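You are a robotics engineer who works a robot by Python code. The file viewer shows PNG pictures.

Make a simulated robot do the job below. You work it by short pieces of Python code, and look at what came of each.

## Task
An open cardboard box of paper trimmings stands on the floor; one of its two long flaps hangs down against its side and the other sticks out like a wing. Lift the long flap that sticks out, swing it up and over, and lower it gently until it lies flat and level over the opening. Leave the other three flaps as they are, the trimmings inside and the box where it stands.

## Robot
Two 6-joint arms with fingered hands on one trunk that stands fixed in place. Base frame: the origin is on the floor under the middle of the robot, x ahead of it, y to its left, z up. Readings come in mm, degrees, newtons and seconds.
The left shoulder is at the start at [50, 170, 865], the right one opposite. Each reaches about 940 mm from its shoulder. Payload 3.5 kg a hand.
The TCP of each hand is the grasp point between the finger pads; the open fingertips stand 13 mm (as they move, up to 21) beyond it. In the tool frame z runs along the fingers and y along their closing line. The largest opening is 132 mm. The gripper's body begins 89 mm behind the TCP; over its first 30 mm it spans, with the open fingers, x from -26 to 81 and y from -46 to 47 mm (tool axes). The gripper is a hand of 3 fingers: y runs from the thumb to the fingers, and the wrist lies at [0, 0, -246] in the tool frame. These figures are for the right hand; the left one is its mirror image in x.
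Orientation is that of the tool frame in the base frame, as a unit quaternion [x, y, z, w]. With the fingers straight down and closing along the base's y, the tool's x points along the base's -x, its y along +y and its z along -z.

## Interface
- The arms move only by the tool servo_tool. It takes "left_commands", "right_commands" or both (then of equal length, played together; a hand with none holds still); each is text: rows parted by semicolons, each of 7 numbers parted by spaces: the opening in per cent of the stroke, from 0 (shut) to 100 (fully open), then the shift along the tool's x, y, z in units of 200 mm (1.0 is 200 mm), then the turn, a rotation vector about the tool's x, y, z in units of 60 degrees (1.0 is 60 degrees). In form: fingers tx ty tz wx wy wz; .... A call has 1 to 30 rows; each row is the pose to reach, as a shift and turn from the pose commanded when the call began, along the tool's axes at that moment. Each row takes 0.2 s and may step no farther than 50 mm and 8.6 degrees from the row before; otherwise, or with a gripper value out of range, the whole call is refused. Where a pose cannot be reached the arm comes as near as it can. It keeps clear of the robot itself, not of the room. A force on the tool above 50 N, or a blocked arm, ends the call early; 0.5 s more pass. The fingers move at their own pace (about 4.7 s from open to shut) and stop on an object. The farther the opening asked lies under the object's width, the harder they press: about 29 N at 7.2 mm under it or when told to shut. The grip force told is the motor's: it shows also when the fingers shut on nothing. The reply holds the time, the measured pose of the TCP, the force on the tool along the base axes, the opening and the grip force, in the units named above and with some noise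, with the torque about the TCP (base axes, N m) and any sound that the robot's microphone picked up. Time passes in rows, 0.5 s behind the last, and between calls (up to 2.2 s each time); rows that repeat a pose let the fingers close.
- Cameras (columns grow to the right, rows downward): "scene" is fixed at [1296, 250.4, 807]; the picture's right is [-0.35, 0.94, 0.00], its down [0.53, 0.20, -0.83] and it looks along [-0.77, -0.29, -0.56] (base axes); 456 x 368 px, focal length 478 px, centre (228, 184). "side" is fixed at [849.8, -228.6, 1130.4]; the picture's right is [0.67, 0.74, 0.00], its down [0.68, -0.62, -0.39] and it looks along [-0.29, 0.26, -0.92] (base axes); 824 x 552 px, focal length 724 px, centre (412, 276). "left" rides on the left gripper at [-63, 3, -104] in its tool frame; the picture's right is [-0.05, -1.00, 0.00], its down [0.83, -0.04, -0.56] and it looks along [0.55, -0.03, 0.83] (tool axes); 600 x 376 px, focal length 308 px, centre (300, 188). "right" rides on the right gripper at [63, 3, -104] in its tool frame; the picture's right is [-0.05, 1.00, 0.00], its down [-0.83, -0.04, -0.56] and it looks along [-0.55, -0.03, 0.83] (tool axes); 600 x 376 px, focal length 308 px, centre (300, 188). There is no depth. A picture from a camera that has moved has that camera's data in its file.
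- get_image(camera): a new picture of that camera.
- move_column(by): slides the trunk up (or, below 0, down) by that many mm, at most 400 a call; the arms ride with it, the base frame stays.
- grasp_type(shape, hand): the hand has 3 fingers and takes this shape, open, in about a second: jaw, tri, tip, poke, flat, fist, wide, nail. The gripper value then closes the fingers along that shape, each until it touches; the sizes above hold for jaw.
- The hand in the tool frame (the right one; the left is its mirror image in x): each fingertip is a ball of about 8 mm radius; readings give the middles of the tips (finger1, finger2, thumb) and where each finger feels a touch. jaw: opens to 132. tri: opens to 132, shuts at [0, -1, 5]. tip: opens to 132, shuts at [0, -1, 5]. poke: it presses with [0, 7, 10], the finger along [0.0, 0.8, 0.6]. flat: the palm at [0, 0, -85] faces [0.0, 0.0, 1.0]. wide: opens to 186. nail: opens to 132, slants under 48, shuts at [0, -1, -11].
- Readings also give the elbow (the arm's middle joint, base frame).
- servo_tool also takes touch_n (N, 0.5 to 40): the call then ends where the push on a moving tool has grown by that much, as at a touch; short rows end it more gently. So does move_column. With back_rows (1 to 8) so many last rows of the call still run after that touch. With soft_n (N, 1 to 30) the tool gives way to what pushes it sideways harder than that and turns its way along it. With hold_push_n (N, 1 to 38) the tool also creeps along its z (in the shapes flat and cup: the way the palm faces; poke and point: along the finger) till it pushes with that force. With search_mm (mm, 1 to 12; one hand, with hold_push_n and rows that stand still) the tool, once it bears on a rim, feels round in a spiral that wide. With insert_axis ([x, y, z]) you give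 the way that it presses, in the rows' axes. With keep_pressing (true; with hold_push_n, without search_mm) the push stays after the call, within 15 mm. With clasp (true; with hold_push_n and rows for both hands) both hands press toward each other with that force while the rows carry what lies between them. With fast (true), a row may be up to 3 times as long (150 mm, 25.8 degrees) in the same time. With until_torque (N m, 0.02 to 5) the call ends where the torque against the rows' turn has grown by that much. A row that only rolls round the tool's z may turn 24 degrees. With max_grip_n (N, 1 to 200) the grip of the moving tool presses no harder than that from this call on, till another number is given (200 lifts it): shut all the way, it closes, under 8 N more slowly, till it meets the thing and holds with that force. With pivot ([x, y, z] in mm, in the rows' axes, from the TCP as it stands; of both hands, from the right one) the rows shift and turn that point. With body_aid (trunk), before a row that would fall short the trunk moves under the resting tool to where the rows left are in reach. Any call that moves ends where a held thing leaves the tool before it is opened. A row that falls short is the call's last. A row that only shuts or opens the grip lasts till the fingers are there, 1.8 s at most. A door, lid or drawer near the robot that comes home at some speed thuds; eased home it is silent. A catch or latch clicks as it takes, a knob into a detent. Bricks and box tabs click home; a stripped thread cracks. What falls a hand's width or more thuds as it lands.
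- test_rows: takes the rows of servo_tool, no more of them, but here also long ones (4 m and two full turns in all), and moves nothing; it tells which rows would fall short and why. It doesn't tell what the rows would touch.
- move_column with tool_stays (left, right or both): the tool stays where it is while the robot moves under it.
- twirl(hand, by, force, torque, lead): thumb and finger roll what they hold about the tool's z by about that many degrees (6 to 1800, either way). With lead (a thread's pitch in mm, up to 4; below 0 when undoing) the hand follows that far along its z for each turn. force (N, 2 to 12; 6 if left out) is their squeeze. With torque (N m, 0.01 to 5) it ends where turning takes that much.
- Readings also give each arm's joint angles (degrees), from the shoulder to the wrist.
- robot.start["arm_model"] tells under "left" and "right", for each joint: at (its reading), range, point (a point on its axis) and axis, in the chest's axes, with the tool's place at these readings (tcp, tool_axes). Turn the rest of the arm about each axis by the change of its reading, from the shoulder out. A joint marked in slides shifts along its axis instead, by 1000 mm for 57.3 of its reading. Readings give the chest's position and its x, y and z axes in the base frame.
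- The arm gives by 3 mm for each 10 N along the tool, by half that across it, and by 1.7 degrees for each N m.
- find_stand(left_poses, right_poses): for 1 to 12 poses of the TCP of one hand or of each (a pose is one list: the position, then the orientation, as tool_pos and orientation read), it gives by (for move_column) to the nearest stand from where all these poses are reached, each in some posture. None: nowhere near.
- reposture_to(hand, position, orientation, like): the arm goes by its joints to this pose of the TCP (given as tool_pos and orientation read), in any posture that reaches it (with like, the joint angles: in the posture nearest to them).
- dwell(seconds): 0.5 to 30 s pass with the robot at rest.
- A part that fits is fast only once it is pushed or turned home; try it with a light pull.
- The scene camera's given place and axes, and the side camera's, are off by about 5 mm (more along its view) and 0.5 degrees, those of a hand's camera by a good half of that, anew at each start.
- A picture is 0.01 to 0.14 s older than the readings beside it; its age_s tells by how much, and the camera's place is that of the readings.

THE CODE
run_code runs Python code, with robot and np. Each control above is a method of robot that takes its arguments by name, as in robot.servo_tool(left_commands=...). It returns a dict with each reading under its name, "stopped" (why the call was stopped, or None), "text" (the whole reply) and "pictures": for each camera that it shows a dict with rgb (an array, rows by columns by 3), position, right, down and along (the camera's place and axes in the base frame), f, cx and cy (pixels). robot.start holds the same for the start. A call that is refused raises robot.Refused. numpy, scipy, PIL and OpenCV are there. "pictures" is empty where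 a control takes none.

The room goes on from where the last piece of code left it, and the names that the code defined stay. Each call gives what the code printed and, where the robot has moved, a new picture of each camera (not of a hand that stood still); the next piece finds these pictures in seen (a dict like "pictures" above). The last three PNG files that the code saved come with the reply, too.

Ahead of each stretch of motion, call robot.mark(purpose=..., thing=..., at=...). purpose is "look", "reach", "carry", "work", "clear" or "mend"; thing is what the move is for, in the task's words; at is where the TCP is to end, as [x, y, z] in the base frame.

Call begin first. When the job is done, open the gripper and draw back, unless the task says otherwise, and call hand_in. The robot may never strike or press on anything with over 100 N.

Request:
begin()

```text
The code runs in /workdir/runs/start0.
clock: 0.0
left_tool_pos: [567.0, 189.6, 524.9]
left_orientation: [0.001, 1.0, 0.0, 0.0]
left_ft_force: [-0.1, 0.2, 0.0]
left_moment: [0.02, 0.01, -0.01]
left_opening: 131.9
left_grasp_force: 0.2
left_shape: jaw
left_fingertips: [[-12.3, 73.6, 4.6], [11.6, 74.4, 5.5], [-1.1, -75.3, 4.4]]
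left_joint angles: [2.1, 80.0, 0.0, 6.0, 0.0, -80.0, 87.9]
left_elbow: [467.4, 184.5, 790.6]
right_tool_pos: [557.8, -273.2, 521.4]
right_orientation: [0.0, 1.0, 0.0, 0.001]
right_ft_force: [-0.2, 0.2, -0.3]
right_moment: [-0.04, -0.01, 0.0]
right_opening: 131.9
right_grasp_force: 0.1
right_shape: jaw
right_fingertips: [[12.5, 73.7, 4.8], [-12.1, 73.8, 5.1], [0.0, -75.2, 3.4]]
right_joint angles: [11.4, 79.5, 0.0, 6.1, 0.0, -79.5, -101.4]
right_elbow: [463.6, -252.1, 786.2]
trunk travel left (down, up): [-350.0, 360.0]
chest position: [0.8, -0.9, 864.0]
chest axes: [[1.0, -0.0002, -0.0002], [0.0002, 1.0, 0.0001], [0.0002, -0.0001, 1.0]]
at 0 s; pictures: scene, right, left, side
```

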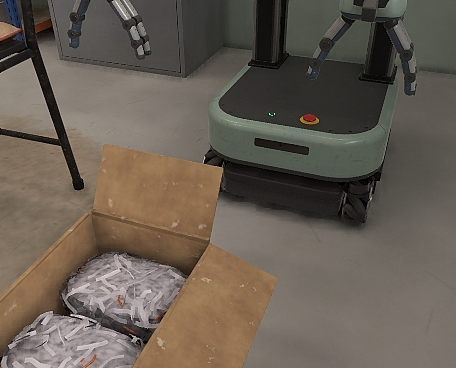

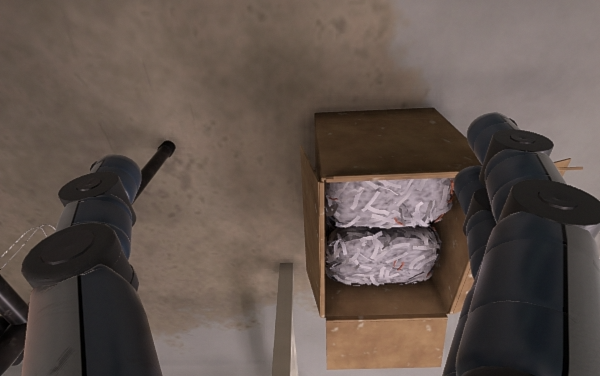

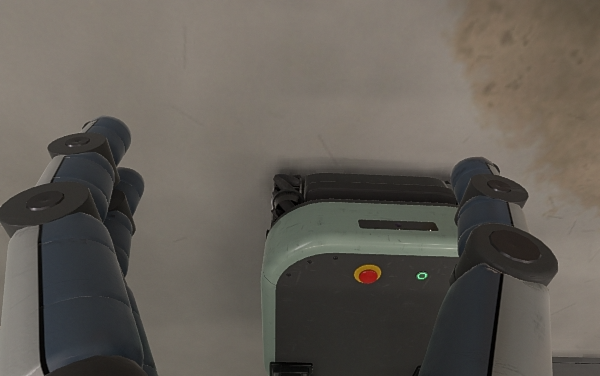

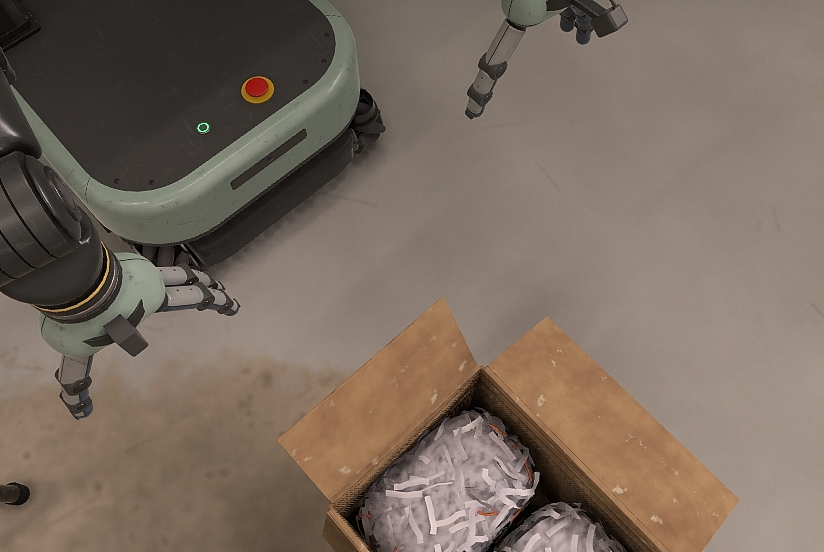

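```python
from PIL import Image
import json
S=robot.start
print(S.keys())
P=S['pictures']
for k,p in P.items():
    print(k,{a:(b if a!='rgb' else b.shape) for a,b in p.items()})
print(json.dumps(S['arm_model'],default=str))
def up(p,name,box=None,s=3):
    im=Image.fromarray(np.asarray(p['rgb']).astype(np.uint8))
    if box: im=im.crop(box)
    im=im.resize((im.width*s,im.height*s),Image.BICUBIC); im.save(name)
up(P['scene'],'scene.png',s=3)
up(P['right'],'right.png',(280,80,600,376),s=4)
up(P['side'],'side.png',(260,270,760,552),s=3)
```

```text
dict_keys(['stopped', 'text', 'clock', 'left_tool_pos', 'left_orientation', 'left_ft_force', 'left_moment', 'left_opening', 'left_grasp_force', 'left_shape', 'left_fingertips', 'left_joint angles', 'left_elbow', 'right_tool_pos', 'right_orientation', 'right_ft_force', 'right_moment', 'right_opening', 'right_grasp_force', 'right_shape', 'right_fingertips', 'right_joint angles', 'right_elbow', 'trunk travel left (down, up)', 'chest position', 'chest axes', 'pictures', 'arm_model'])
scene {'position': array([1296. ,  250.4,  807. ]), 'right': array([-0.3464,  0.9381,  0.    ]), 'down': array([ 0.53  ,  0.1957, -0.8251]), 'along': array([-0.774 , -0.2858, -0.5649]), 'f': 478.4, 'cx': 228.0, 'cy': 184.0, 'age_s': 0.121, 'rgb': (368, 456, 3)}
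right {'position': array([ 495.6, -267.6,  625.4]), 'right': array([5.220e-02, 9.986e-01, 1.000e-04]), 'down': array([ 0.8302, -0.0435,  0.5557]), 'along': array([ 0.5549, -0.0289, -0.8313]), 'f': 308.3, 'cx': 300.0, 'cy': 188.0, 'age_s': 0.121, 'rgb': (376, 600, 3)}
left {'position': array([629.7, 192.1, 631.1]), 'right': array([ 5.080e-02, -9.987e-01,  2.000e-04]), 'down': array([-0.8312, -0.0422,  0.5544]), 'along': array([-0.5536, -0.0283, -0.8323]), 'f': 308.3, 'cx': 300.0, 'cy': 188.0, 'age_s': 0.13, 'rgb': (376, 600, 3)}
side {'position': array([ 849.8, -228.6, 1130.4]), 'right': array([0.6729, 0.7397, 0.    ]), 'down': array([ 0.6823, -0.6207, -0.3863]), 'along': array([-0.2857,  0.2599, -0.9224]), 'f': 724.1, 'cx': 412.0, 'cy': 276.0, 'age_s': 0.111, 'rgb': (552, 824, 3)}
{"left": {"at": [2.09, 79.98, 0.01, 5.99, 0.0, -79.98, 87.89], "range": [[-107.0, 107.0], [38.0, 138.0], [0.0, 0.0], [0.0, 16.0], [-164.0, 164.0], [-115.0, 115.0], [-172.0, 172.0]], "point": [[49.9, 170.1, -129.3], [49.9, 170.1, 0.7], [345.1, 180.9, -51.4], [467.7, 185.3, -73.1], [467.7, 185.3, -73.1], [566.2, 188.9, -90.5], [566.2, 188.9, -155.5]], "axis": [[-0.0002, 0.0001, 1.0], [0.0365, -0.9993, 0.0001], [0.0, 0.0, 0.0], [0.9841, 0.0359, -0.1738], [-0.9841, -0.0359, 0.1738], [0.0365, -0.9993, 0.0001], [-0.0002, 0.0001, 1.0]], "slides": [false, false, false, true, false, false, false], "tcp": [566.2, 188.9, -336.8], "tool_axes": [[-1.0, 0.0002, -0.0002], [0.0002, 1.0, -0.0001], [0.0002, -0.0001, -1.0]]}, "right": {"at": [11.42, 79.53, 0.0, 6.1, 0.0, -79.53, -101.41], "range": [[-107.0, 107.0], [38.0, 138.0], [0.0, 0.0], [0.0, 16.0], [-164.0, 164.0], [-115.0, 115.0], [-172.0, 172.0]], "point": [[49.9, -169.9, -129.3], [49.9, -169.9, 0.7], [339.0, -228.3, -53.7], [461.0, -252.9, -76.7], [461.0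, -252.9, -76.7], [557.4, -272.4, -94.9], [557.4, -272.4, -159.9]], "axis": [[0.0002, -0.0001, -1.0], [-0.1979, -0.9802, 0.0001], [0.0, 0.0, 0.0], [0.9639, -0.1947, -0.1816], [0.9639, -0.1947, -0.1816], [-0.1979, -0.9802, 0.0001], [0.0001, -0.0001, -1.0]], "slides": [false, false, false, true, false, false, false], "tcp": [557.4, -272.4, -341.2], "tool_axes": [[-1.0, 0.0002, -0.0001], [0.0002, 1.0, -0.0001], [0.0001, -0.0001, -1.0]]}}
at 0 s; pictures: scene.png, right.png, side.png
```

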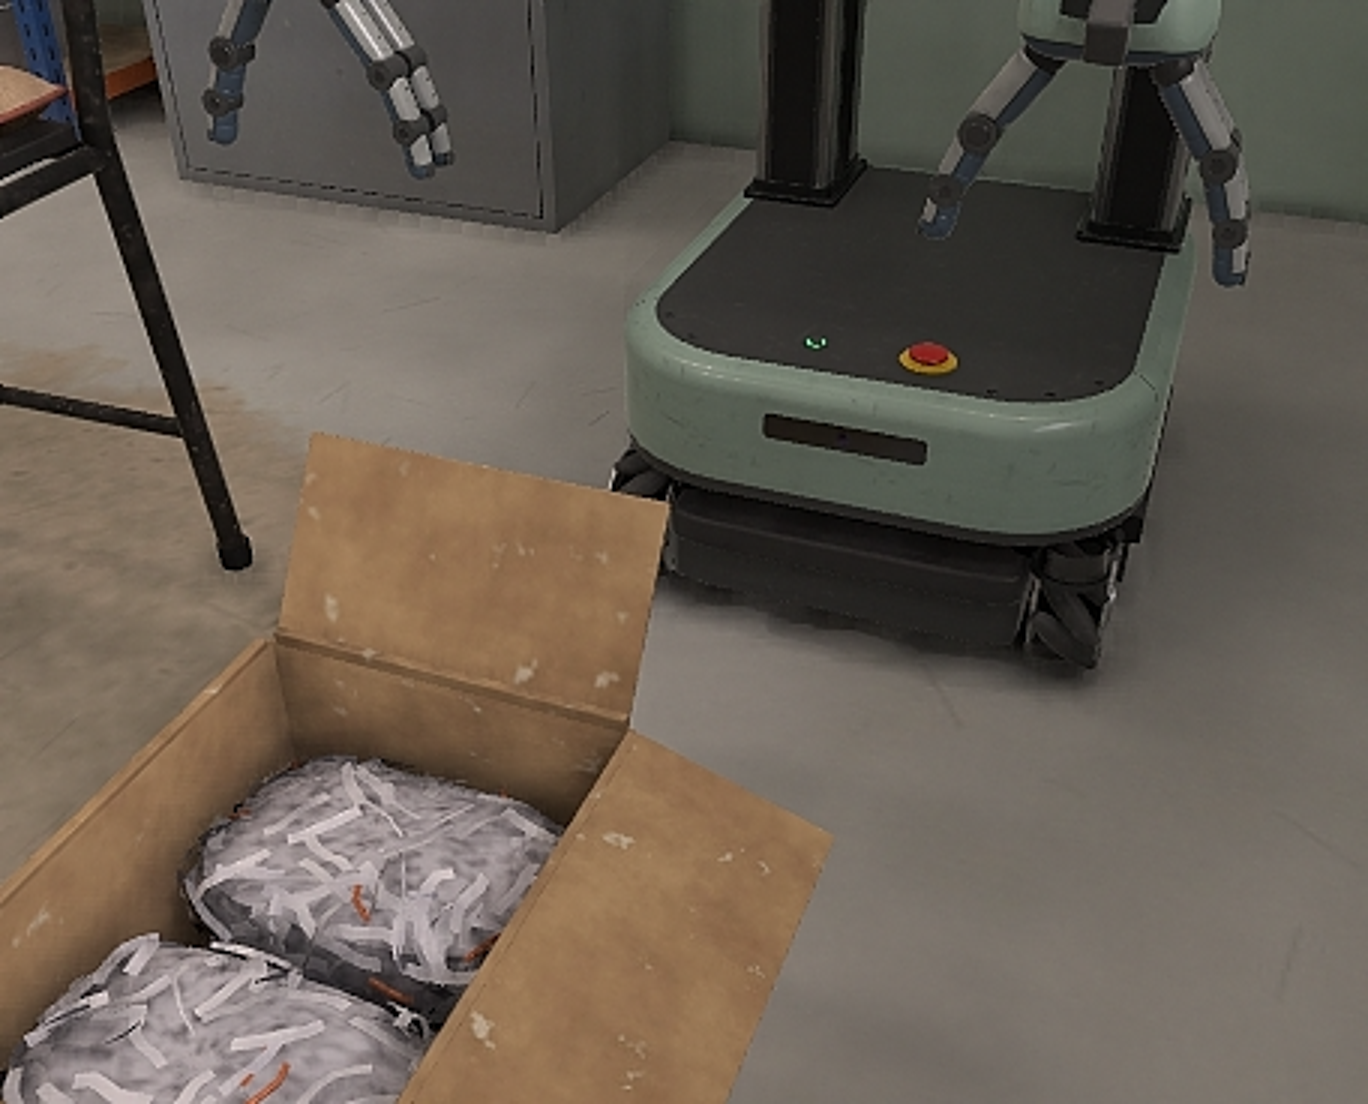

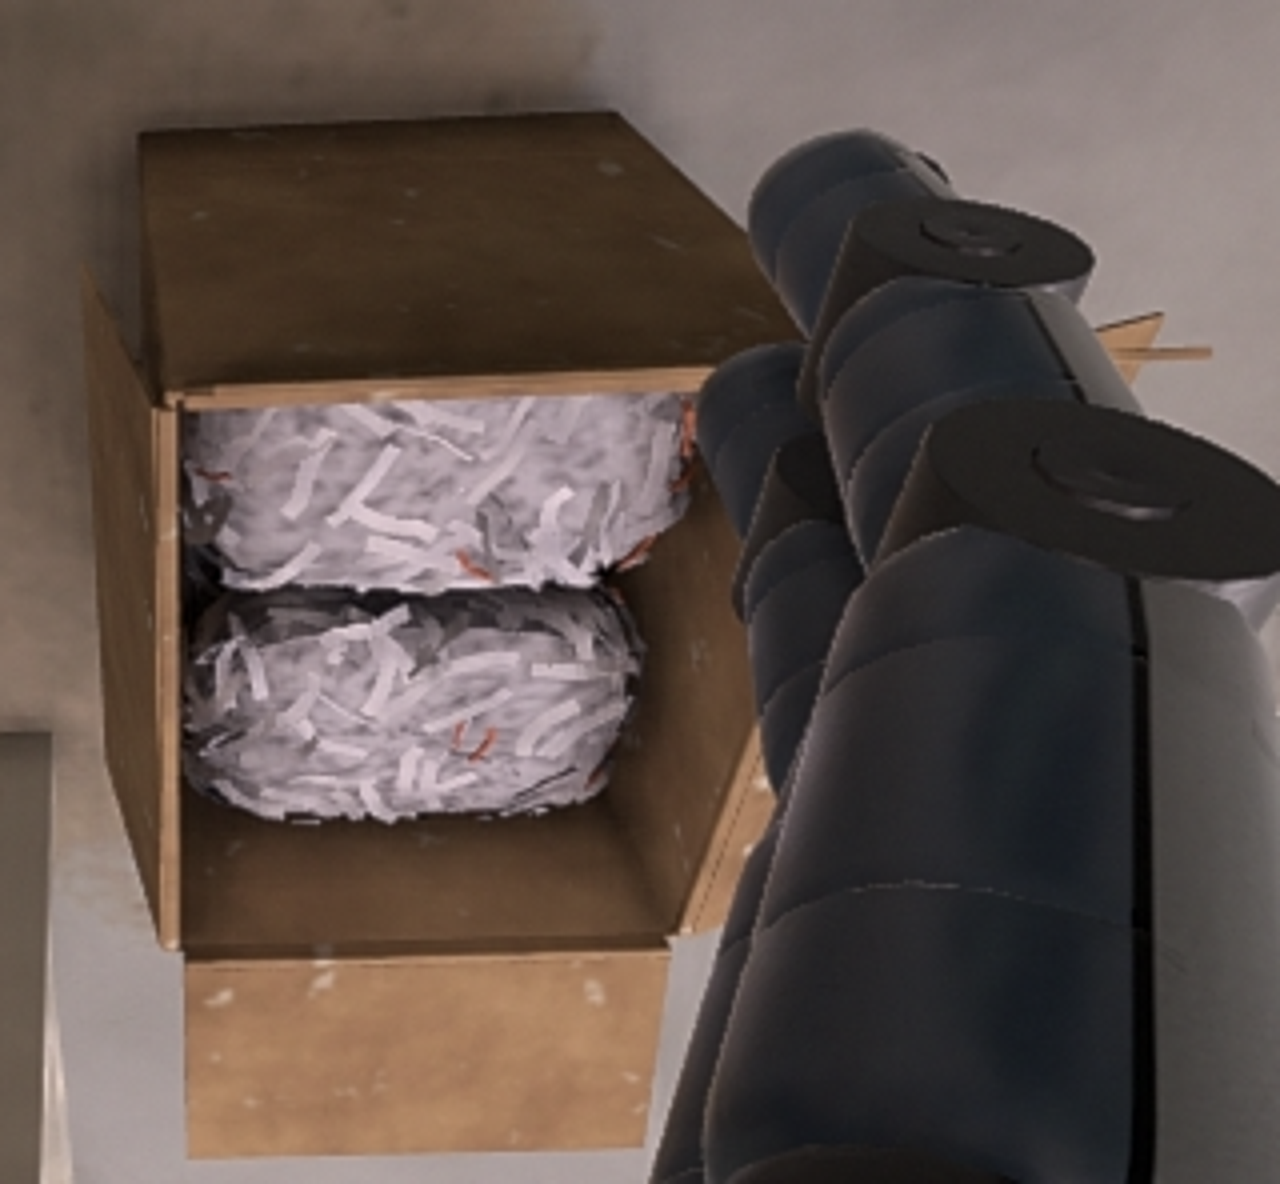

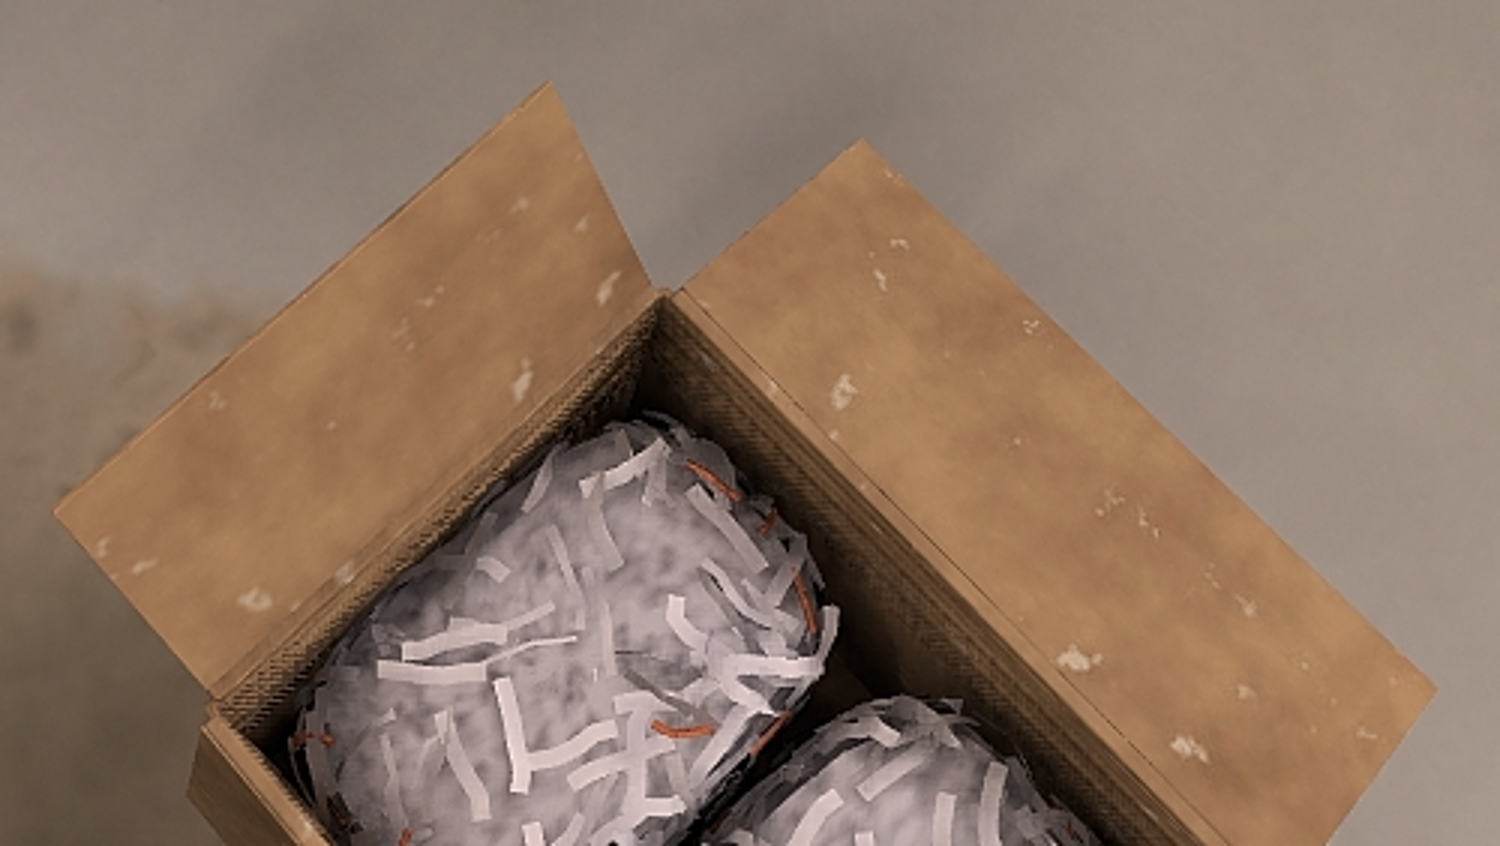

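```python
np.set_printoptions(precision=1,suppress=True)
def ray(p,u,v):
    d=np.array(p['along'])+np.array(p['right'])*(u-p['cx'])/p['f']+np.array(p['down'])*(v-p['cy'])/p['f']
    return np.array(p['position'],float),d/np.linalg.norm(d)
def tri(obs):
    A=np.zeros((3,3));b=np.zeros(3);R=[]
    for p,u,v in obs:
        o,d=ray(p,u,v);M=np.eye(3)-np.outer(d,d);A+=M;b+=M@o;R.append((o,M))
    x=np.linalg.solve(A,b)
    return x,[round(float(np.linalg.norm(M@(x-o))),1) for o,M in R]
def onz(p,u,v,z):
    o,d=ray(p,u,v);return o+d*(z-o[2])/d[2]
def proj(p,X):
    r=np.array(X,float)-p['position'];z=r@p['along']
    return np.array([p['cx']+p['f']*(r@p['right'])/z,p['cy']+p['f']*(r@p['down'])/z])
sc=lambda u,v:(P['scene'],u/3,v/3)
sd=lambda u,v:(P['side'],260+u/3,270+v/3)
rt=lambda u,v:(P['right'],280+u/4,80+v/4)
pts={'A short tip +y':[sc(668,503),sd(549,82),rt(1211,352)],
'B short tip -y':[sc(313,433),sd(54,512),rt(165,398)],
'C hinge near':[sc(632,730),sd(680,290)],
'D wing tip near':[sc(833,836),sd(862,139),rt(1163,313)],
'F -y near':[sc(270,640),sd(212,708),rt(170,405)]}
for k,o in pts.items(): print(k,*tri(o), tri(o[:2])[0])
zD=tri(pts['D wing tip near'])[0][2]; zC=tri(pts['C hinge near'])[0][2]
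print('E',onz(*sd(1438,688),zD))
print('hinge mid',onz(*sd(1228,846),zC))
print('G',onz(*rt(690,933),zC),'H',onz(*rt(170,948),zC))
print('bottom',onz(*rt(140,132),0),onz(*rt(615,112),0))
print('chair foot',onz(*sc(235,565),0), onz(P['right'],168,146,0))
print('post foot',onz(P['right'],286,263,0))
```

```text
A short tip +y [656.   -1.8 368.1] [6.0, 3.6, 3.1] [653.1  -1.  366. ]
B short tip -y [ 654.3 -243.9  366.5] [11.7, 3.0, 12.1] [ 652.4 -238.   364.8]
C hinge near [730.1   6.1 261. ] [3.9, 3.9] [730.1   6.1 261. ]
D wing tip near [731.9 125.3 220.1] [5.7, 3.0, 3.2] [729.5 126.5 218.2]
F -y near [ 727.2 -243.3  258.1] [8.6, 3.0, 5.8] [ 724.8 -241.6  254.8]
E [1049.9  123.5  220.1]
hinge mid [1023.3    4.   261. ]
G [1048.1    1.6  261. ] H [1047.  -251.9  261. ]
bottom [ 725.6 -248.     0. ] [727.8  -1.1   0. ]
chair foot [ 364.3 -563.8    0. ] [ 784.8 -578.2    0. ]
post foot [1173.4 -343.8    0. ]
at 0 s; pictures: none, as the robot has not moved
```

```python
from scipy.spatial.transform import Rotation as Rot
from PIL import ImageDraw
def avg(cam,n=6):
    L=[robot.get_image(camera=cam)['pictures'][cam] for _ in range(n)]
    p=dict(L[-1]); p['rgb']=np.mean([np.asarray(q['rgb'],float) for q in L],0)
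    for k in('position','right','down','along'): p[k]=np.mean([q[k] for q in L],0)
    return p
P0={c:avg(c) for c in('scene','side','right','left')}
def tips(r,h):
    R=Rot.from_quat(r[h+'_orientation']).as_matrix()
    return [np.array(r[h+'_tool_pos'])+R@np.array(t) for t in r[h+'_fingertips']]
def crop(p,c,w=20,s=8,marks=(),gain=1.0):
    u0,v0=int(round(c[0]))-w,int(round(c[1]))-w
    im=Image.fromarray(np.clip(np.asarray(p['rgb'])*gain,0,255).astype(np.uint8)).crop((u0,v0,u0+2*w,v0+2*w)).resize((2*w*s,2*w*s),Image.BICUBIC)
    d=ImageDraw.Draw(im)
    for (u,v,r) in marks:
        x,y=(u-u0)*s,(v-v0)*s; d.ellipse((x-r*s,y-r*s,x+r*s,y+r*s),outline=(255,0,0))
    d.text((2,2),f"{u0},{v0}",fill=(255,255,0))
    return im
def sheet(ims,name,cols=4):
    w,h=ims[0].size; rows=(len(ims)+cols-1)//cols
    o=Image.new('RGB',(w*cols,h*rows))
    for i,m in enumerate(ims): o.paste(m,((i%cols)*w,(i//cols)*h))
    o.save(name)
ims=[]
for c in('scene','side'):
    p=P0[c]
    for h in('left','right'):
        T=tips(S,h); mk=[(*proj(p,t),8*p['f']/((t-p['position'])@p['along'])) for t in T]
        ims.append(crop(p,mk[0],marks=mk,gain=1.5)); ims.append(crop(p,mk[2],marks=mk,gain=1.5))
sheet(ims,'tips.png')
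print(P0['right']['position'],P0['left']['position'])
ims=[]
for k,o in pts.items():
    for (p,u,v) in o:
        c=[n for n in P if P[n] is p][0]
        ims.append(crop(P0[c],(u,v),w=12,s=12,marks=[(u,v,0.3)],gain=1.3))
for c,(p,u,v) in (('side',sd(1438,688)),('right',rt(690,933)),('right',rt(170,948)),('right',rt(140,132)),('right',rt(615,112)),('right',rt(645,1146))):
    ims.append(crop(P0[c],(u,v),w=12,s=12,marks=[(u,v,0.3)],gain=1.3))
sheet(ims,'corners.png',5)
```

```text
[ 495.6 -267.6  625.4] [629.7 192.1 631.1]
at 0 s; pictures: tips.png, corners.png
```

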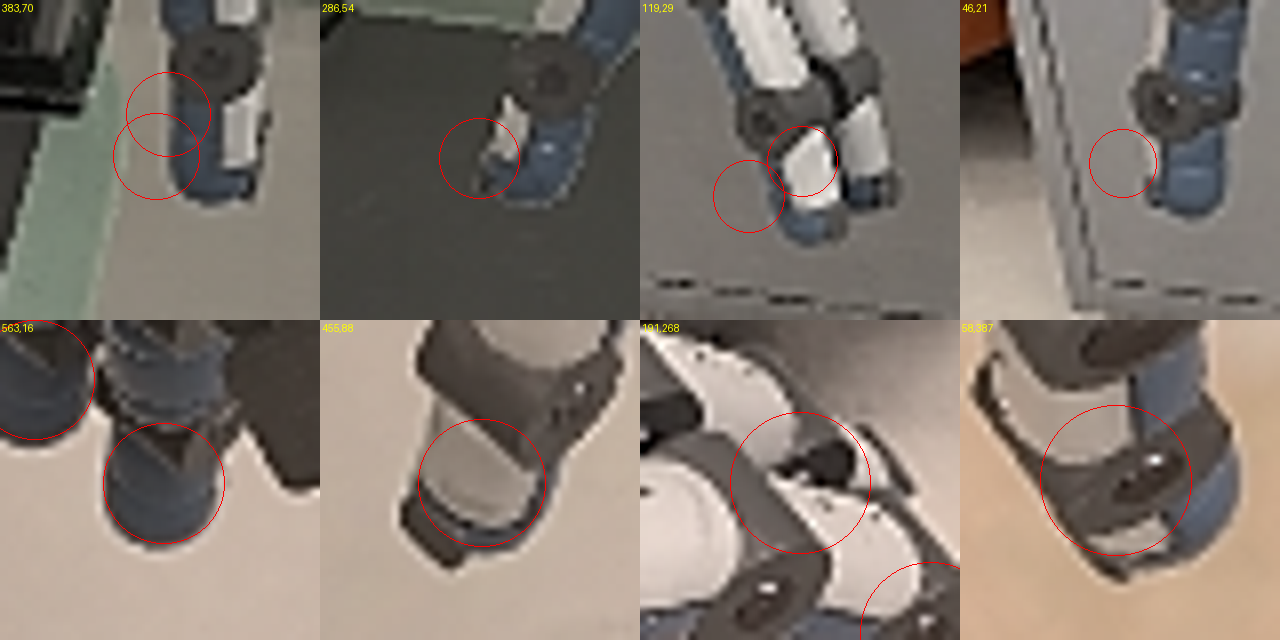

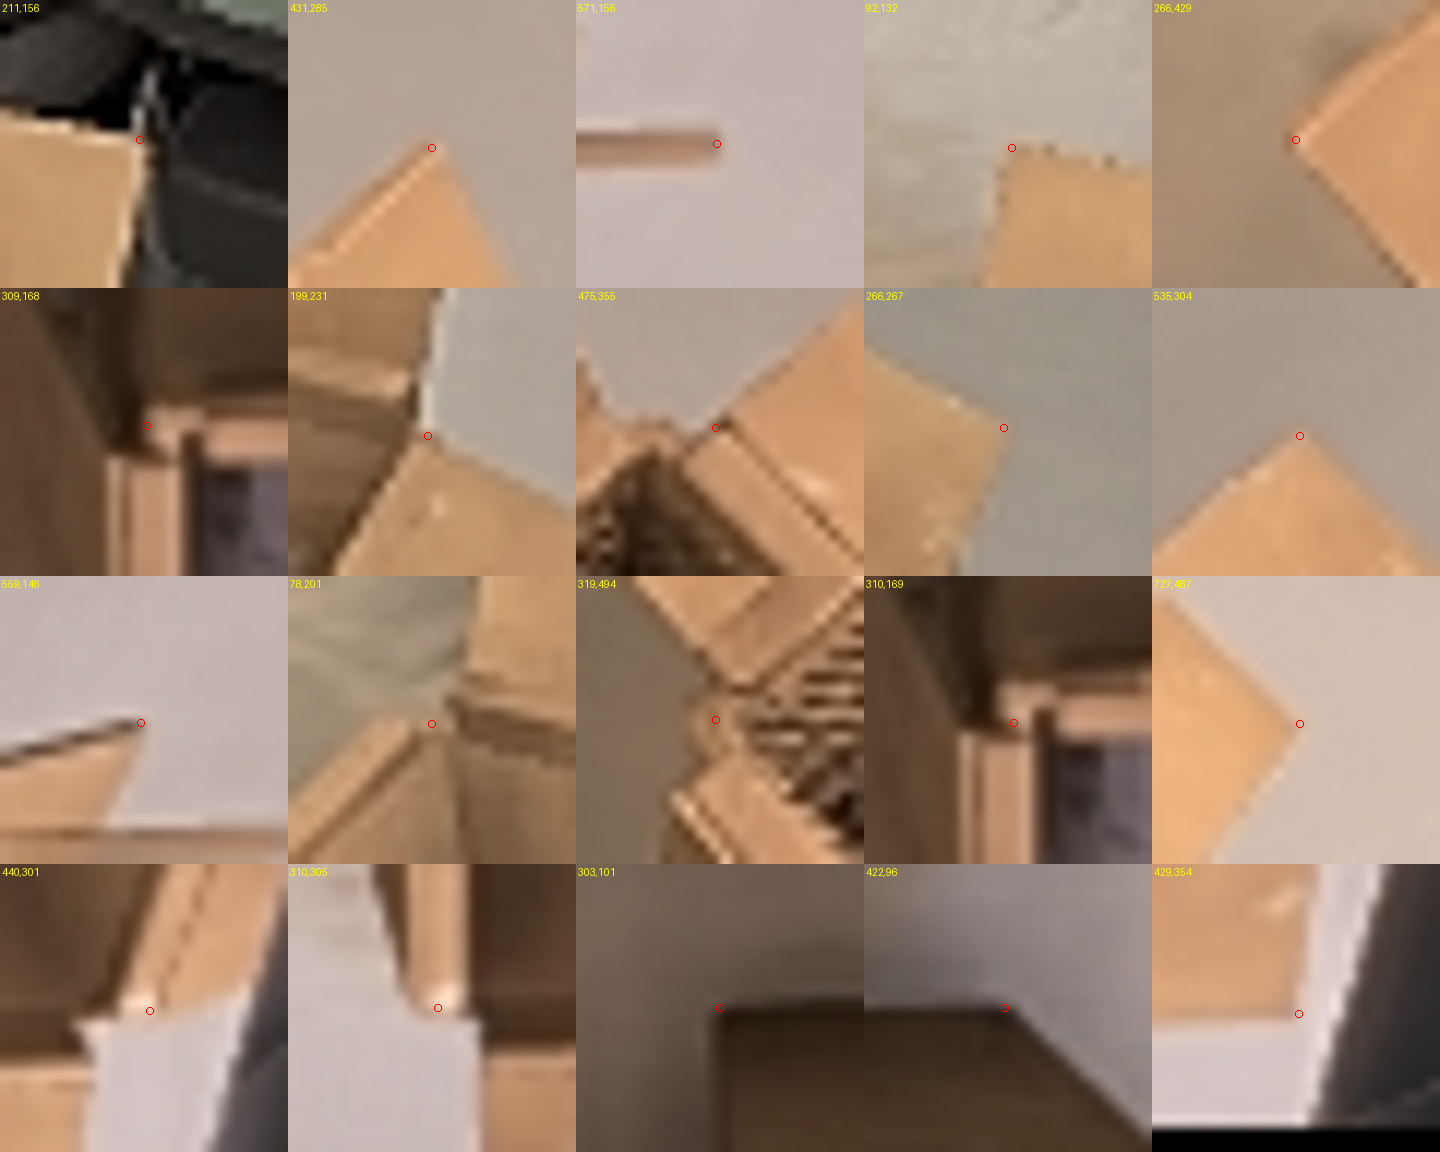

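```python
from scipy.optimize import least_squares
def pert(p,d):
    R=Rot.from_rotvec(np.radians(d[3:6])).as_matrix(); q=dict(p)
    q['position']=np.array(p['position'])+d[:3]
    for k in('right','down','along'): q[k]=R@np.array(p[k])
    return q
TL,TR=tips(S,'left'),tips(S,'right')
known=[('scene',TL[0],383+210/8,70+163/8),('scene',TL[2],286+(532-320)/8,54+164/8),('scene',TR[1],119+(810-640)/8,29+210/8),('scene',TR[2],46+(1190-960)/8,21+184/8),
('side',TL[0],563+160/8,16+(488-320)/8),('side',TL[2],455+(478-320)/8,88+(488-320)/8),('side',TR[2],58+(1165-960)/8,387+(492-320)/8)]
def model(m):
    x0,y0,yaw,Lx,W,H,Lf,th,Ls,ps,ins=m
    R=Rot.from_euler('z',yaw,degrees=True).as_matrix(); O=np.array([x0,y0,0])
    f=lambda *a:O+R@np.array(a,float)
    c,s=np.cos(np.radians(th)),np.sin(np.radians(th)); cs,ss=np.cos(np.radians(ps)),np.sin(np.radians(ps))
    return dict(C=f(0,0,H),G=f(Lx,0,H),D=f(0,Lf*c,H+Lf*s),E=f(Lx,Lf*c,H+Lf*s),F=f(0,-W,H),Hh=f(Lx,-W,H),
      A=f(-3-Ls*cs,-ins,H+Ls*ss),B=f(-3-Ls*cs,-W+ins,H+Ls*ss),b1=f(-4,-W,0),b2=f(-4,0,0))
def cc(u0,v0,x,y): return (u0+(x%288)/12,v0+(y%288)/12)
obs=[('A','scene',cc(211,156,146,138)),('A','side',cc(431,285,436,145)),('A','right',cc(571,156,720,155)),
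('B','scene',cc(92,132,1008,143)),('B','side',cc(266,429,1290,140)),('B','right',cc(309,168,152,432)),
('C','scene',cc(199,231,432,437)),('C','side',cc(475,355,724,422)),
('D','scene',cc(266,267,1010,428)),('D','side',cc(535,304,1302,432)),('D','right',cc(559,146,146,724)),
('F','scene',cc(78,201,395,714)),('F','side',cc(319,494,680,795)),('F','right',cc(310,169,980,734)),
('E','side',cc(727,487,1298,724)),('G','right',cc(440,301,157,1014)),('Hh','right',cc(310,305,420,1014)),
('b1','right',cc(303,101,715,1008)),('b2','right',cc(422,96,1010,1006))]
cams=['scene','side','right']
def res(v):
    M=model(v[:11]); C={c:pert(P0[c],v[11+6*i:17+6*i]) for i,c in enumerate(cams)}; r=[]
    for k,c,uv in obs: r+=list((proj(C[c],M[k])-uv)/0.8)
    for c,X,u,w in known: r+=list((proj(C[c],X)-(u,w))/1.5)
    for i,c in enumerate(cams):
        k=0.6 if c=='right' else 1
        r+=list(v[11+6*i:14+6*i]/(5*k))+list(v[14+6*i:17+6*i]/(0.4*k))
    return np.array(r)
sol=least_squares(res,np.r_[730,4,0,320,252,260,126,-19,126,55,5,np.zeros(18)])
v=sol.x; print(v[:11]); print(np.round(v[11:].reshape(3,6),2).tolist()); print(np.sqrt(np.diag(np.linalg.inv(sol.jac.T@sol.jac)))[:11]); print(sol.fun)
DC={c:v[11+6*i:17+6*i] for i,c in enumerate(cams)}
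CC={c:pert(P0[c],DC[c]) for c in cams}
M=model(v[:11])
for k in M: print(k,M[k])
# trimmings' top: orange strip
print(tri([(CC['scene'],360/3,900/3),(CC['side'],260+680/3,270+731/3),(CC['right'],280+475/4,80+568/4)]))
```

```text
[731.   -0.7  -0.1 316.6 253.  262.5 126.1 -18.4 130.8  56.6   5.8]
[[3.87, -1.0, 1.81, -0.44, 0.02, 0.54], [3.06, -1.24, 3.24, -0.17, 0.33, -0.17], [-1.11, 7.03, -0.26, -0.6, -0.11, -0.3]]
[1.4 1.1 0.2 1.4 1.  1.7 1.3 0.6 1.1 0.4 0.6]
[ 0.7 -0.   1.3 -0.9 -0.6 -0.3 -1.4 -0.5 -2.   2.   4.5 -0.7  0.9  0.6
 -1.4  1.  -0.4 -0.5  0.1  0.3  0.4 -0.8 -0.  -0.1  2.1 -1.3 -3.1  1.2
 -0.4 -0.5 -1.7  1.2  0.2  0.1 -2.4  0.6  1.  -0.6  0.1  0.3  0.1  0.5
 -0.1  0.4 -0.2 -0.   0.4 -0.   0.9  0.  -0.5 -0.7  0.8 -0.2  0.4 -1.1
  0.   1.3  0.6 -0.2  0.6 -0.4  0.8 -0.4 -0.4  2.3 -0.1 -2.5 -0.5 -1.2]
C [731.   -0.7 262.5]
G [1047.5   -1.3  262.5]
D [731.2 119.  222.6]
E [1047.7  118.4  222.6]
F [ 730.5 -253.8  262.5]
Hh [1047.1 -254.3  262.5]
A [656.   -6.4 371.7]
B [ 655.6 -247.9  371.7]
b1 [ 726.5 -253.7    0. ]
b2 [727.   -0.7   0. ]
(array([ 854.7, -114.2,  208. ]), [0.7, 1.6, 2.1])
at 0 s; pictures: none, as the robot has not moved
```

```python
HY,HZ,LF=-2.5,260.5,127.
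def hand(phi,al):
    p,a=np.radians(phi),np.radians(al)
    z=np.array([np.sin(a),-np.cos(a)*np.cos(p),-np.cos(a)*np.sin(p)]); y=np.array([0,np.sin(p),-np.cos(p)])
    return np.c_[np.cross(y,z),y,z]
rad=lambda th:np.array([0,np.cos(np.radians(th)),np.sin(np.radians(th))])
nor=lambda th:np.array([0,-np.sin(np.radians(th)),np.cos(np.radians(th))])
AM=S['arm_model']['left']
def fk(q,chest):
    R=np.eye(3);t=np.zeros(3)
    for i in range(7):
        a=np.array(AM['axis'][i]);d=q[i]-AM['at'][i]
        if not a.any(): continue
        if AM['slides'][i]: Ri=np.eye(3);ti=a*d*1000/57.3
        else:
            Ri=Rot.from_rotvec(a*np.radians(d)).as_matrix();p=np.array(AM['point'][i]);ti=p-Ri@p
        t=t+R@ti;R=R@Ri
    return chest+R@np.array(AM['tcp'])+t,R@np.array(AM['tool_axes']).T
def ik(p,R,q0,chest):
    idx=[0,1,3,4,5,6]
    def f(x):
        q=np.zeros(7);q[idx]=x;a,b=fk(q,chest)
        return np.r_[a-p,200*Rot.from_matrix(b@R.T).as_rotvec()]
    s=least_squares(f,np.array(q0)[idx]);q=np.zeros(7);q[idx]=s.x;return q
def plan(th):
    phi=np.interp(th,[-18.4,40,90,135,180],[2,42,74,94,102]); al=np.interp(th,[-18.4,60,180],[36,30,29])
    p=np.array([778,HY,HZ])+106*rad(th)
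    return p,hand(phi,al)
poses=[]
for by in(-280,-320):
    chest=np.array([0.8,-0.9,864+by]);q=np.array(S['left_joint angles']);print(by)
    p,R=plan(-18.4);p=p+60*rad(-18.4);q=ik(p,R,q,chest);print('pre',p,q)
    poses=[list(p)+list(Rot.from_matrix(R).as_quat())]
    for th in(-18.4,0,30,60,90,120,150,165,180):
        p,R=plan(th);q=ik(p,R,q,chest);print(th,p,p-246*R[:,2],q);poses.append(list(p)+list(Rot.from_matrix(R).as_quat()))
print(robot.find_stand(left_poses=[[float(x) for x in p] for p in poses])['text'])
```

```text
-280
pre [778.  155.  208.1] [ 17.6  58.8   0.   16.9  98.3 -73.5  56.7]
-18.4 [778.   98.1 227. ] [633.4 297.  234. ] [ 12.4  59.5   0.   15.6 101.  -68.9  56.6]
0 [778.  103.5 260.5] [638.3 299.5 311.6] [ 12.5  65.6   0.   13.8  88.  -64.3  60.1]
30 [778.   89.3 313.5] [646.6 259.3 433.2] [  8.6  75.9   0.   11.5  64.2 -58.   70.5]
60 [778.   50.5 352.3] [655.  173.3 526.4] [  0.4  84.5   0.   10.7  37.4 -55.8  85.8]
90 [778.   -2.5 366.5] [655.9  56.4 571.8] [-10.6  88.8   0.   11.2   9.9 -56.7 101.8]
120 [778.  -55.5 352.3] [656.9 -45.5 566.2] [-19.5  88.4   0.   12.8  -8.4 -59.9 112.6]
150 [778.  -94.3 313.5] [ 657.8 -119.2  526.7] [-25.4  85.1   0.   14.6 -20.  -61.9 119.5]
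165 [ 778.  -104.9  287.9] [ 658.3 -139.7  500. ] [-27.   82.9   0.   15.3 -23.2 -61.8 121.8]
180 [ 778.  -108.5  260.5] [ 658.7 -153.2  471. ] [-27.9  80.6   0.   15.9 -26.2 -61.5 123.6]
-320
pre [778.  155.  208.1] [ 17.6  61.7   0.   15.7  97.5 -73.1  59.6]
-18.4 [778.   98.1 227. ] [633.4 297.  234. ] [ 12.4  62.5   0.   14.5  99.9 -68.4  59.7]
0 [778.  103.5 260.5] [638.3 299.5 311.6] [ 12.5  68.8   0.   12.9  86.4 -64.5  63.7]
30 [778.   89.3 313.5] [646.6 259.3 433.2] [  8.6  79.5   0.   11.   62.3 -59.6  74.3]
60 [778.   50.5 352.3] [655.  173.3 526.4] [  0.4  88.3   0.   10.6  36.  -58.8  88.5]
90 [778.   -2.5 366.5] [655.9  56.4 571.8] [-10.6  92.5   0.   11.2   9.6 -60.4 102.5]
120 [778.  -55.5 352.3] [656.9 -45.5 566.2] [-19.5  91.9   0.   12.8  -8.1 -63.4 112. ]
150 [778.  -94.3 313.5] [ 657.8 -119.2  526.7] [-25.4  88.5   0.   14.5 -19.4 -65.1 118.2]
165 [ 778.  -104.9  287.9] [ 658.3 -139.7  500. ] [-27.   86.3   0.   15.1 -22.5 -64.9 120.3]
180 [ 778.  -108.5  260.5] [ 658.7 -153.2  471. ] [-27.9  83.9   0.   15.6 -25.5 -64.4 122. ]
by: None
at 0 s; pictures: scene, side
```

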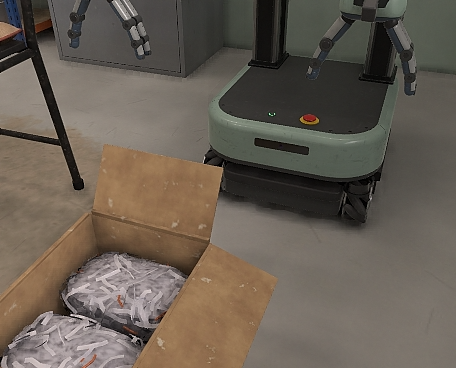

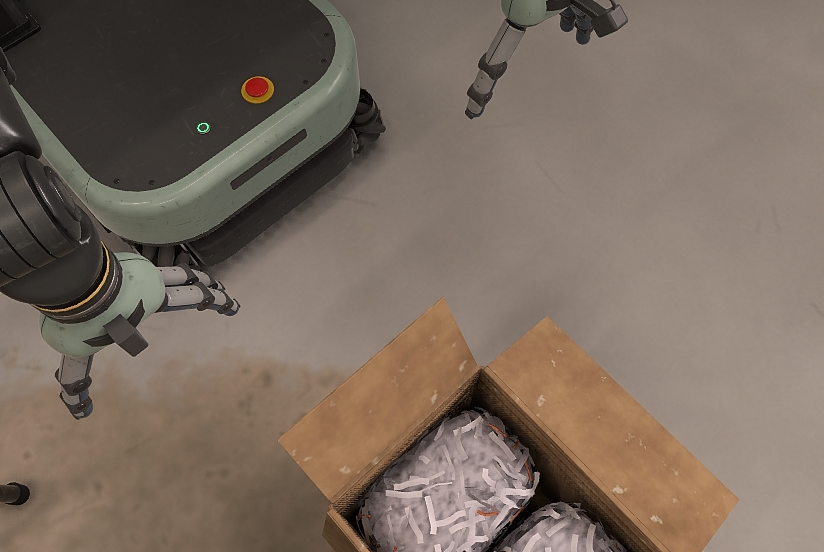

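```python
def fs(L):
    return robot.find_stand(left_poses=[[float(x) for x in p] for p in L])['text']
pq=lambda p,R:list(p)+list(Rot.from_matrix(R).as_quat())
for p in poses: print(np.array(p[:3]),fs([p]))
```

```text
[778.  155.  208.1] by: None
[778.   98.1 227. ] by: None
[778.  103.5 260.5] by: -300.0
[778.   89.3 313.5] by: -300.0
[778.   50.5 352.3] by: -300.0
[778.   -2.5 366.5] by: -300.0
[778.  -55.5 352.3] by: -300.0
[778.  -94.3 313.5] by: None
[ 778.  -104.9  287.9] by: None
[ 778.  -108.5  260.5] by: None
at 0 s; pictures: scene, side
```

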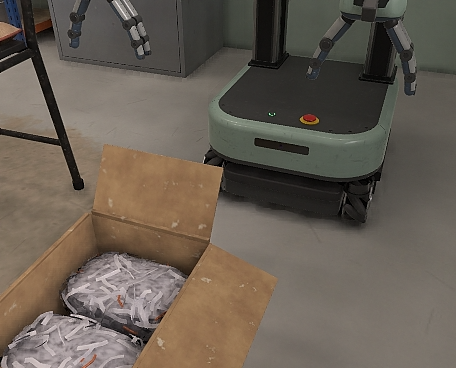

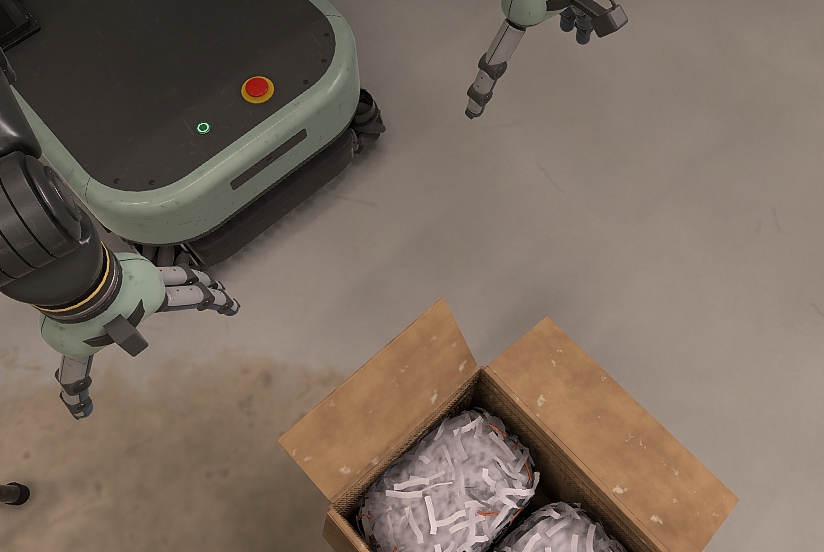

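```python
def rows(seq,p0,R0):
    out=[]
    for g,p,R in seq:
        t=R0.T@(np.array(p)-p0)/200; w=np.degrees(Rot.from_matrix(R0.T@R).as_rotvec())/60
        out.append(' '.join(f'{x:.5f}' for x in (g/132*100,*t,*w)))
    return '; '.join(out)
pL=np.array(S['left_tool_pos'],float);RL=Rot.from_quat(S['left_orientation']).as_matrix()
chest=np.array([0.8,-0.9,864])
for dx in(130,140,145,150,155,160,165,170,175,180):
    p=pL+[dx,0,0]
    print(dx,ik(p,RL,S['left_joint angles'],chest)[3].round(2),robot.test_rows(left_commands=rows([(132,p,RL)],pL,RL))['text'], fs([pq(p,RL)]))
```

```text
130 13.37 every row is in reach
left fingertips at the last pose, as now bent (base frame): [[708.0, 263.0, 522.0], [684.0, 263.0, 522.0], [696.0, 114.0, 523.0]] by: -100.0
140 13.94 every row is in reach
left fingertips at the last pose, as now bent (base frame): [[718.0, 263.0, 522.0], [694.0, 263.0, 522.0], [706.0, 114.0, 523.0]] by: -100.0
145 14.22 every row is in reach
left fingertips at the last pose, as now bent (base frame): [[723.0, 263.0, 522.0], [699.0, 263.0, 522.0], [711.0, 114.0, 523.0]] by: None
150 14.5 every row is in reach
left fingertips at the last pose, as now bent (base frame): [[728.0, 263.0, 522.0], [704.0, 263.0, 522.0], [716.0, 114.0, 523.0]] by: None
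155 14.79 every row is in reach
left fingertips at the last pose, as now bent (base frame): [[733.0, 263.0, 522.0], [709.0, 263.0, 522.0], [721.0, 114.0, 523.0]] by: None
160 15.07 every row is in reach
left fingertips at the last pose, as now bent (base frame): [[738.0, 263.0, 522.0], [714.0, 263.0, 522.0], [726.0, 114.0, 523.0]] by: None
165 15.35 every row is in reach
left fingertips at the last pose, as now bent (base frame): [[743.0, 263.0, 522.0], [719.0, 263.0, 522.0], [731.0, 114.0, 523.0]] by: None
170 15.64 every row is in reach
left fingertips at the last pose, as now bent (base frame): [[748.0, 263.0, 522.0], [724.0, 263.0, 522.0], [736.0, 114.0, 523.0]] by: None
175 15.92 every row is in reach
left fingertips at the last pose, as now bent (base frame): [[753.0, 263.0, 522.0], [729.0, 263.0, 522.0], [741.0, 114.0, 523.0]] by: None
180 16.2 left hand would fall short: row 1 (row 1: joint 3 at its end (1 is at the shoulder); short by 5.0 mm and 0.0 degrees; the last pose is in reach with the trunk moved by -50.0 mm; with body_aid the robot looks for a place from which the rows are in reach)
left fingertips at the last pose, as now bent (base frame): [[758.0, 263.0, 522.0], [734.0, 263.0, 522.0], [746.0, 114.0, 523.0]] by: None
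at 0 s; pictures: scene, side
```

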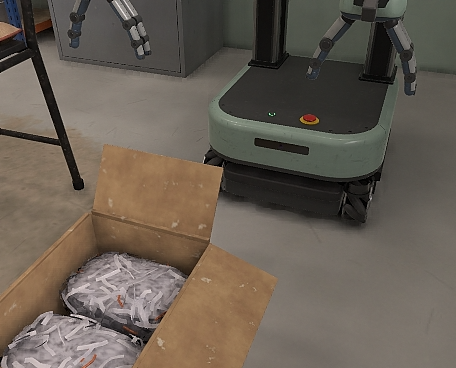

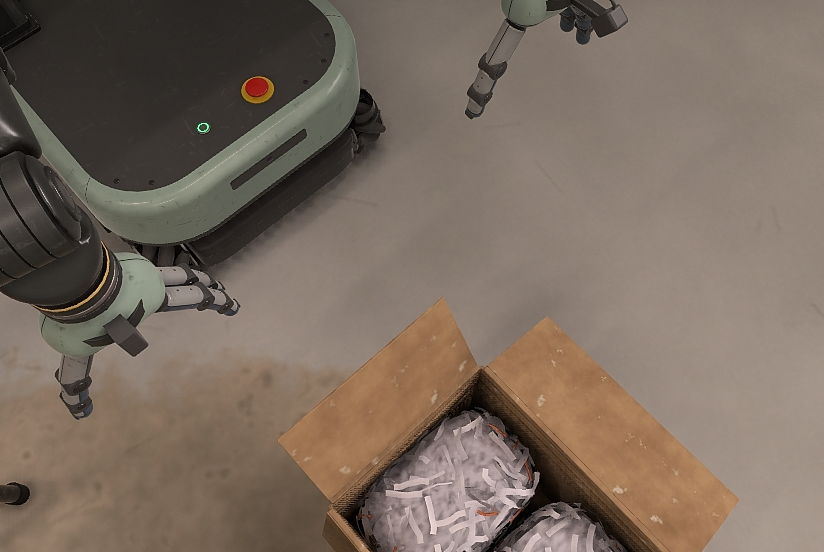

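```python
robot.mark(purpose='reach',thing='the long flap that sticks out',at=[567,190,205])
r=robot.move_column(by=-320); print(r['text'])
pL=np.array(r['left_tool_pos'],float);RL=Rot.from_quat(r['left_orientation']).as_matrix()
chest=np.array(r['chest position'],float)
pre=np.array([778,152,222.])
def ease(s): return s*s*(3-2*s)
N=20; seqA=[]
for i in range(1,N+1):
    s=ease(i/N); c=np.array([700,205,215.])
    p=(1-s)**2*pL+2*s*(1-s)*c+s*s*pre
    seqA.append((132+(38-132)*min(1,i/17),p,hand(90+(4-90)*s,40*s)))
q=np.array(r['left_joint angles'])
for g,p,R in seqA:
    q=ik(p,R,q,chest); print(round(g),p,p+R@[0,-g/2-8,5],q)
seqB=[(38,*plan(th)) for th in np.linspace(-18.4,180,10)]
print(robot.test_rows(left_commands=rows(seqA+seqB,pL,RL))['text'])
```

```text
clock: 4.6
left_tool_pos: [566.5, 187.1, 207.5]
left_orientation: [0.001, 1.0, 0.0, 0.0]
left_ft_force: [0.6, -0.4, 0.6]
left_moment: [-0.02, 0.02, 0.0]
left_opening: 131.9
left_grasp_force: 0.1
left_shape: jaw
left_fingertips: [[-12.3, 73.6, 4.6], [11.6, 74.4, 5.5], [-1.1, -75.3, 4.4]]
left_joint angles: [2.0, 80.0, 0.0, 6.0, 0.0, -80.0, 87.9]
left_elbow: [467.9, 184.5, 470.6]
right_tool_pos: [557.6, -273.6, 203.6]
right_orientation: [0.0, 1.0, 0.0, 0.001]
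right_ft_force: [0.3, -0.4, 1.1]
right_moment: [-0.02, 0.0, 0.02]
right_opening: 131.9
right_grasp_force: 0.1
right_shape: jaw
right_fingertips: [[12.5, 73.7, 4.8], [-12.1, 73.8, 5.1], [0.0, -75.2, 3.4]]
right_joint angles: [11.5, 79.5, 0.0, 6.1, 0.0, -79.5, -101.4]
right_elbow: [462.4, -251.9, 466.0]
trunk travel left (down, up): [-30.0, 680.0]
chest position: [-0.4, -0.6, 544.9]
chest axes: [[1.0, 0.0, -0.0002], [0.0, 1.0, 0.0001], [0.0002, -0.0001, 1.0]]
126 [568.4 187.4 207.6] [568.5 116.1 203.4] [  2.3  80.    0.    6.1   0.6 -79.7  87.6]
121 [573.9 188.  207.9] [574.  119.4 205.8] [  3.2  80.    0.    6.2   2.5 -79.   86.4]
115 [582.5 189.  208.4] [582.7 123.1 209.4] [  4.6  80.    0.    6.4   5.5 -78.1  84.5]
110 [593.7 190.1 209.1] [594.  127.1 213.9] [  6.4  79.9   0.    6.7   9.6 -76.9  82. ]
104 [606.9 191.  209.8] [607.4 131.3 219. ] [  8.4  79.7   0.    7.2  14.6 -75.8  79.2]
99 [621.6 191.5 210.7] [622.3 135.5 224.3] [ 10.5  79.2   0.    7.7  20.5 -74.7  76.2]
93 [637.3 191.6 211.7] [638.3 139.7 229.6] [ 12.7  78.4   0.    8.3  27.  -73.7  73.1]
88 [653.6 190.9 212.7] [654.8 143.7 234.7] [ 14.6  77.3   0.    9.   34.  -73.   70.2]
82 [670.  189.5 213.8] [671.5 147.2 239.2] [ 16.3  76.    0.    9.7  41.3 -72.3  67.6]
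77 [686.1 187.3 214.9] [687.8 150.2 243.1] [ 17.6  74.4   0.   10.4  48.7 -71.9  65.3]
71 [701.6 184.3 216. ] [703.6 152.4 246.1] [ 18.6  72.7   0.   11.1  56.1 -71.4  63.5]
66 [716.2 180.5 217. ] [718.4 153.8 248.2] [ 19.2  71.    0.   11.8  63.4 -71.   62. ]
60 [729.6 176.2 218. ] [732.  154.4 249.5] [ 19.3  69.3   0.   12.4  70.3 -70.6  60.9]
55 [741.7 171.6 219. ] [744.3 154.1 249.9] [ 19.2  67.6   0.   12.9  76.8 -70.1  60.1]
49 [752.3 166.8 219.8] [755.  153.1 249.6] [ 18.8  66.1   0.   13.4  82.7 -69.6  59.6]
44 [761.2 162.3 220.5] [764.1 151.6 248.6] [ 18.3  64.9   0.   13.8  87.9 -69.1  59.3]
38 [768.3 158.2 221.1] [771.4 149.9 247.2] [ 17.7  63.8   0.   14.   92.3 -68.7  59.1]
38 [773.6 154.9 221.6] [776.7 148.  248. ] [ 17.2  63.1   0.   14.2  95.6 -68.3  58.9]
38 [776.9 152.8 221.9] [780.1 146.8 248.5] [ 16.8  62.6   0.   14.4  97.7 -68.   58.9]
38 [778. 152. 222.] [781.2 146.3 248.7] [ 16.7  62.4   0.   14.4  98.4 -67.9  58.9]
every row is in reach
left fingertips at the last pose, as now bent (base frame): [[791.0, -34.0, 277.0], [770.0, -32.0, 266.0], [780.0, -179.0, 241.0]]
at 5 s; pictures: scene, right, left, side
```

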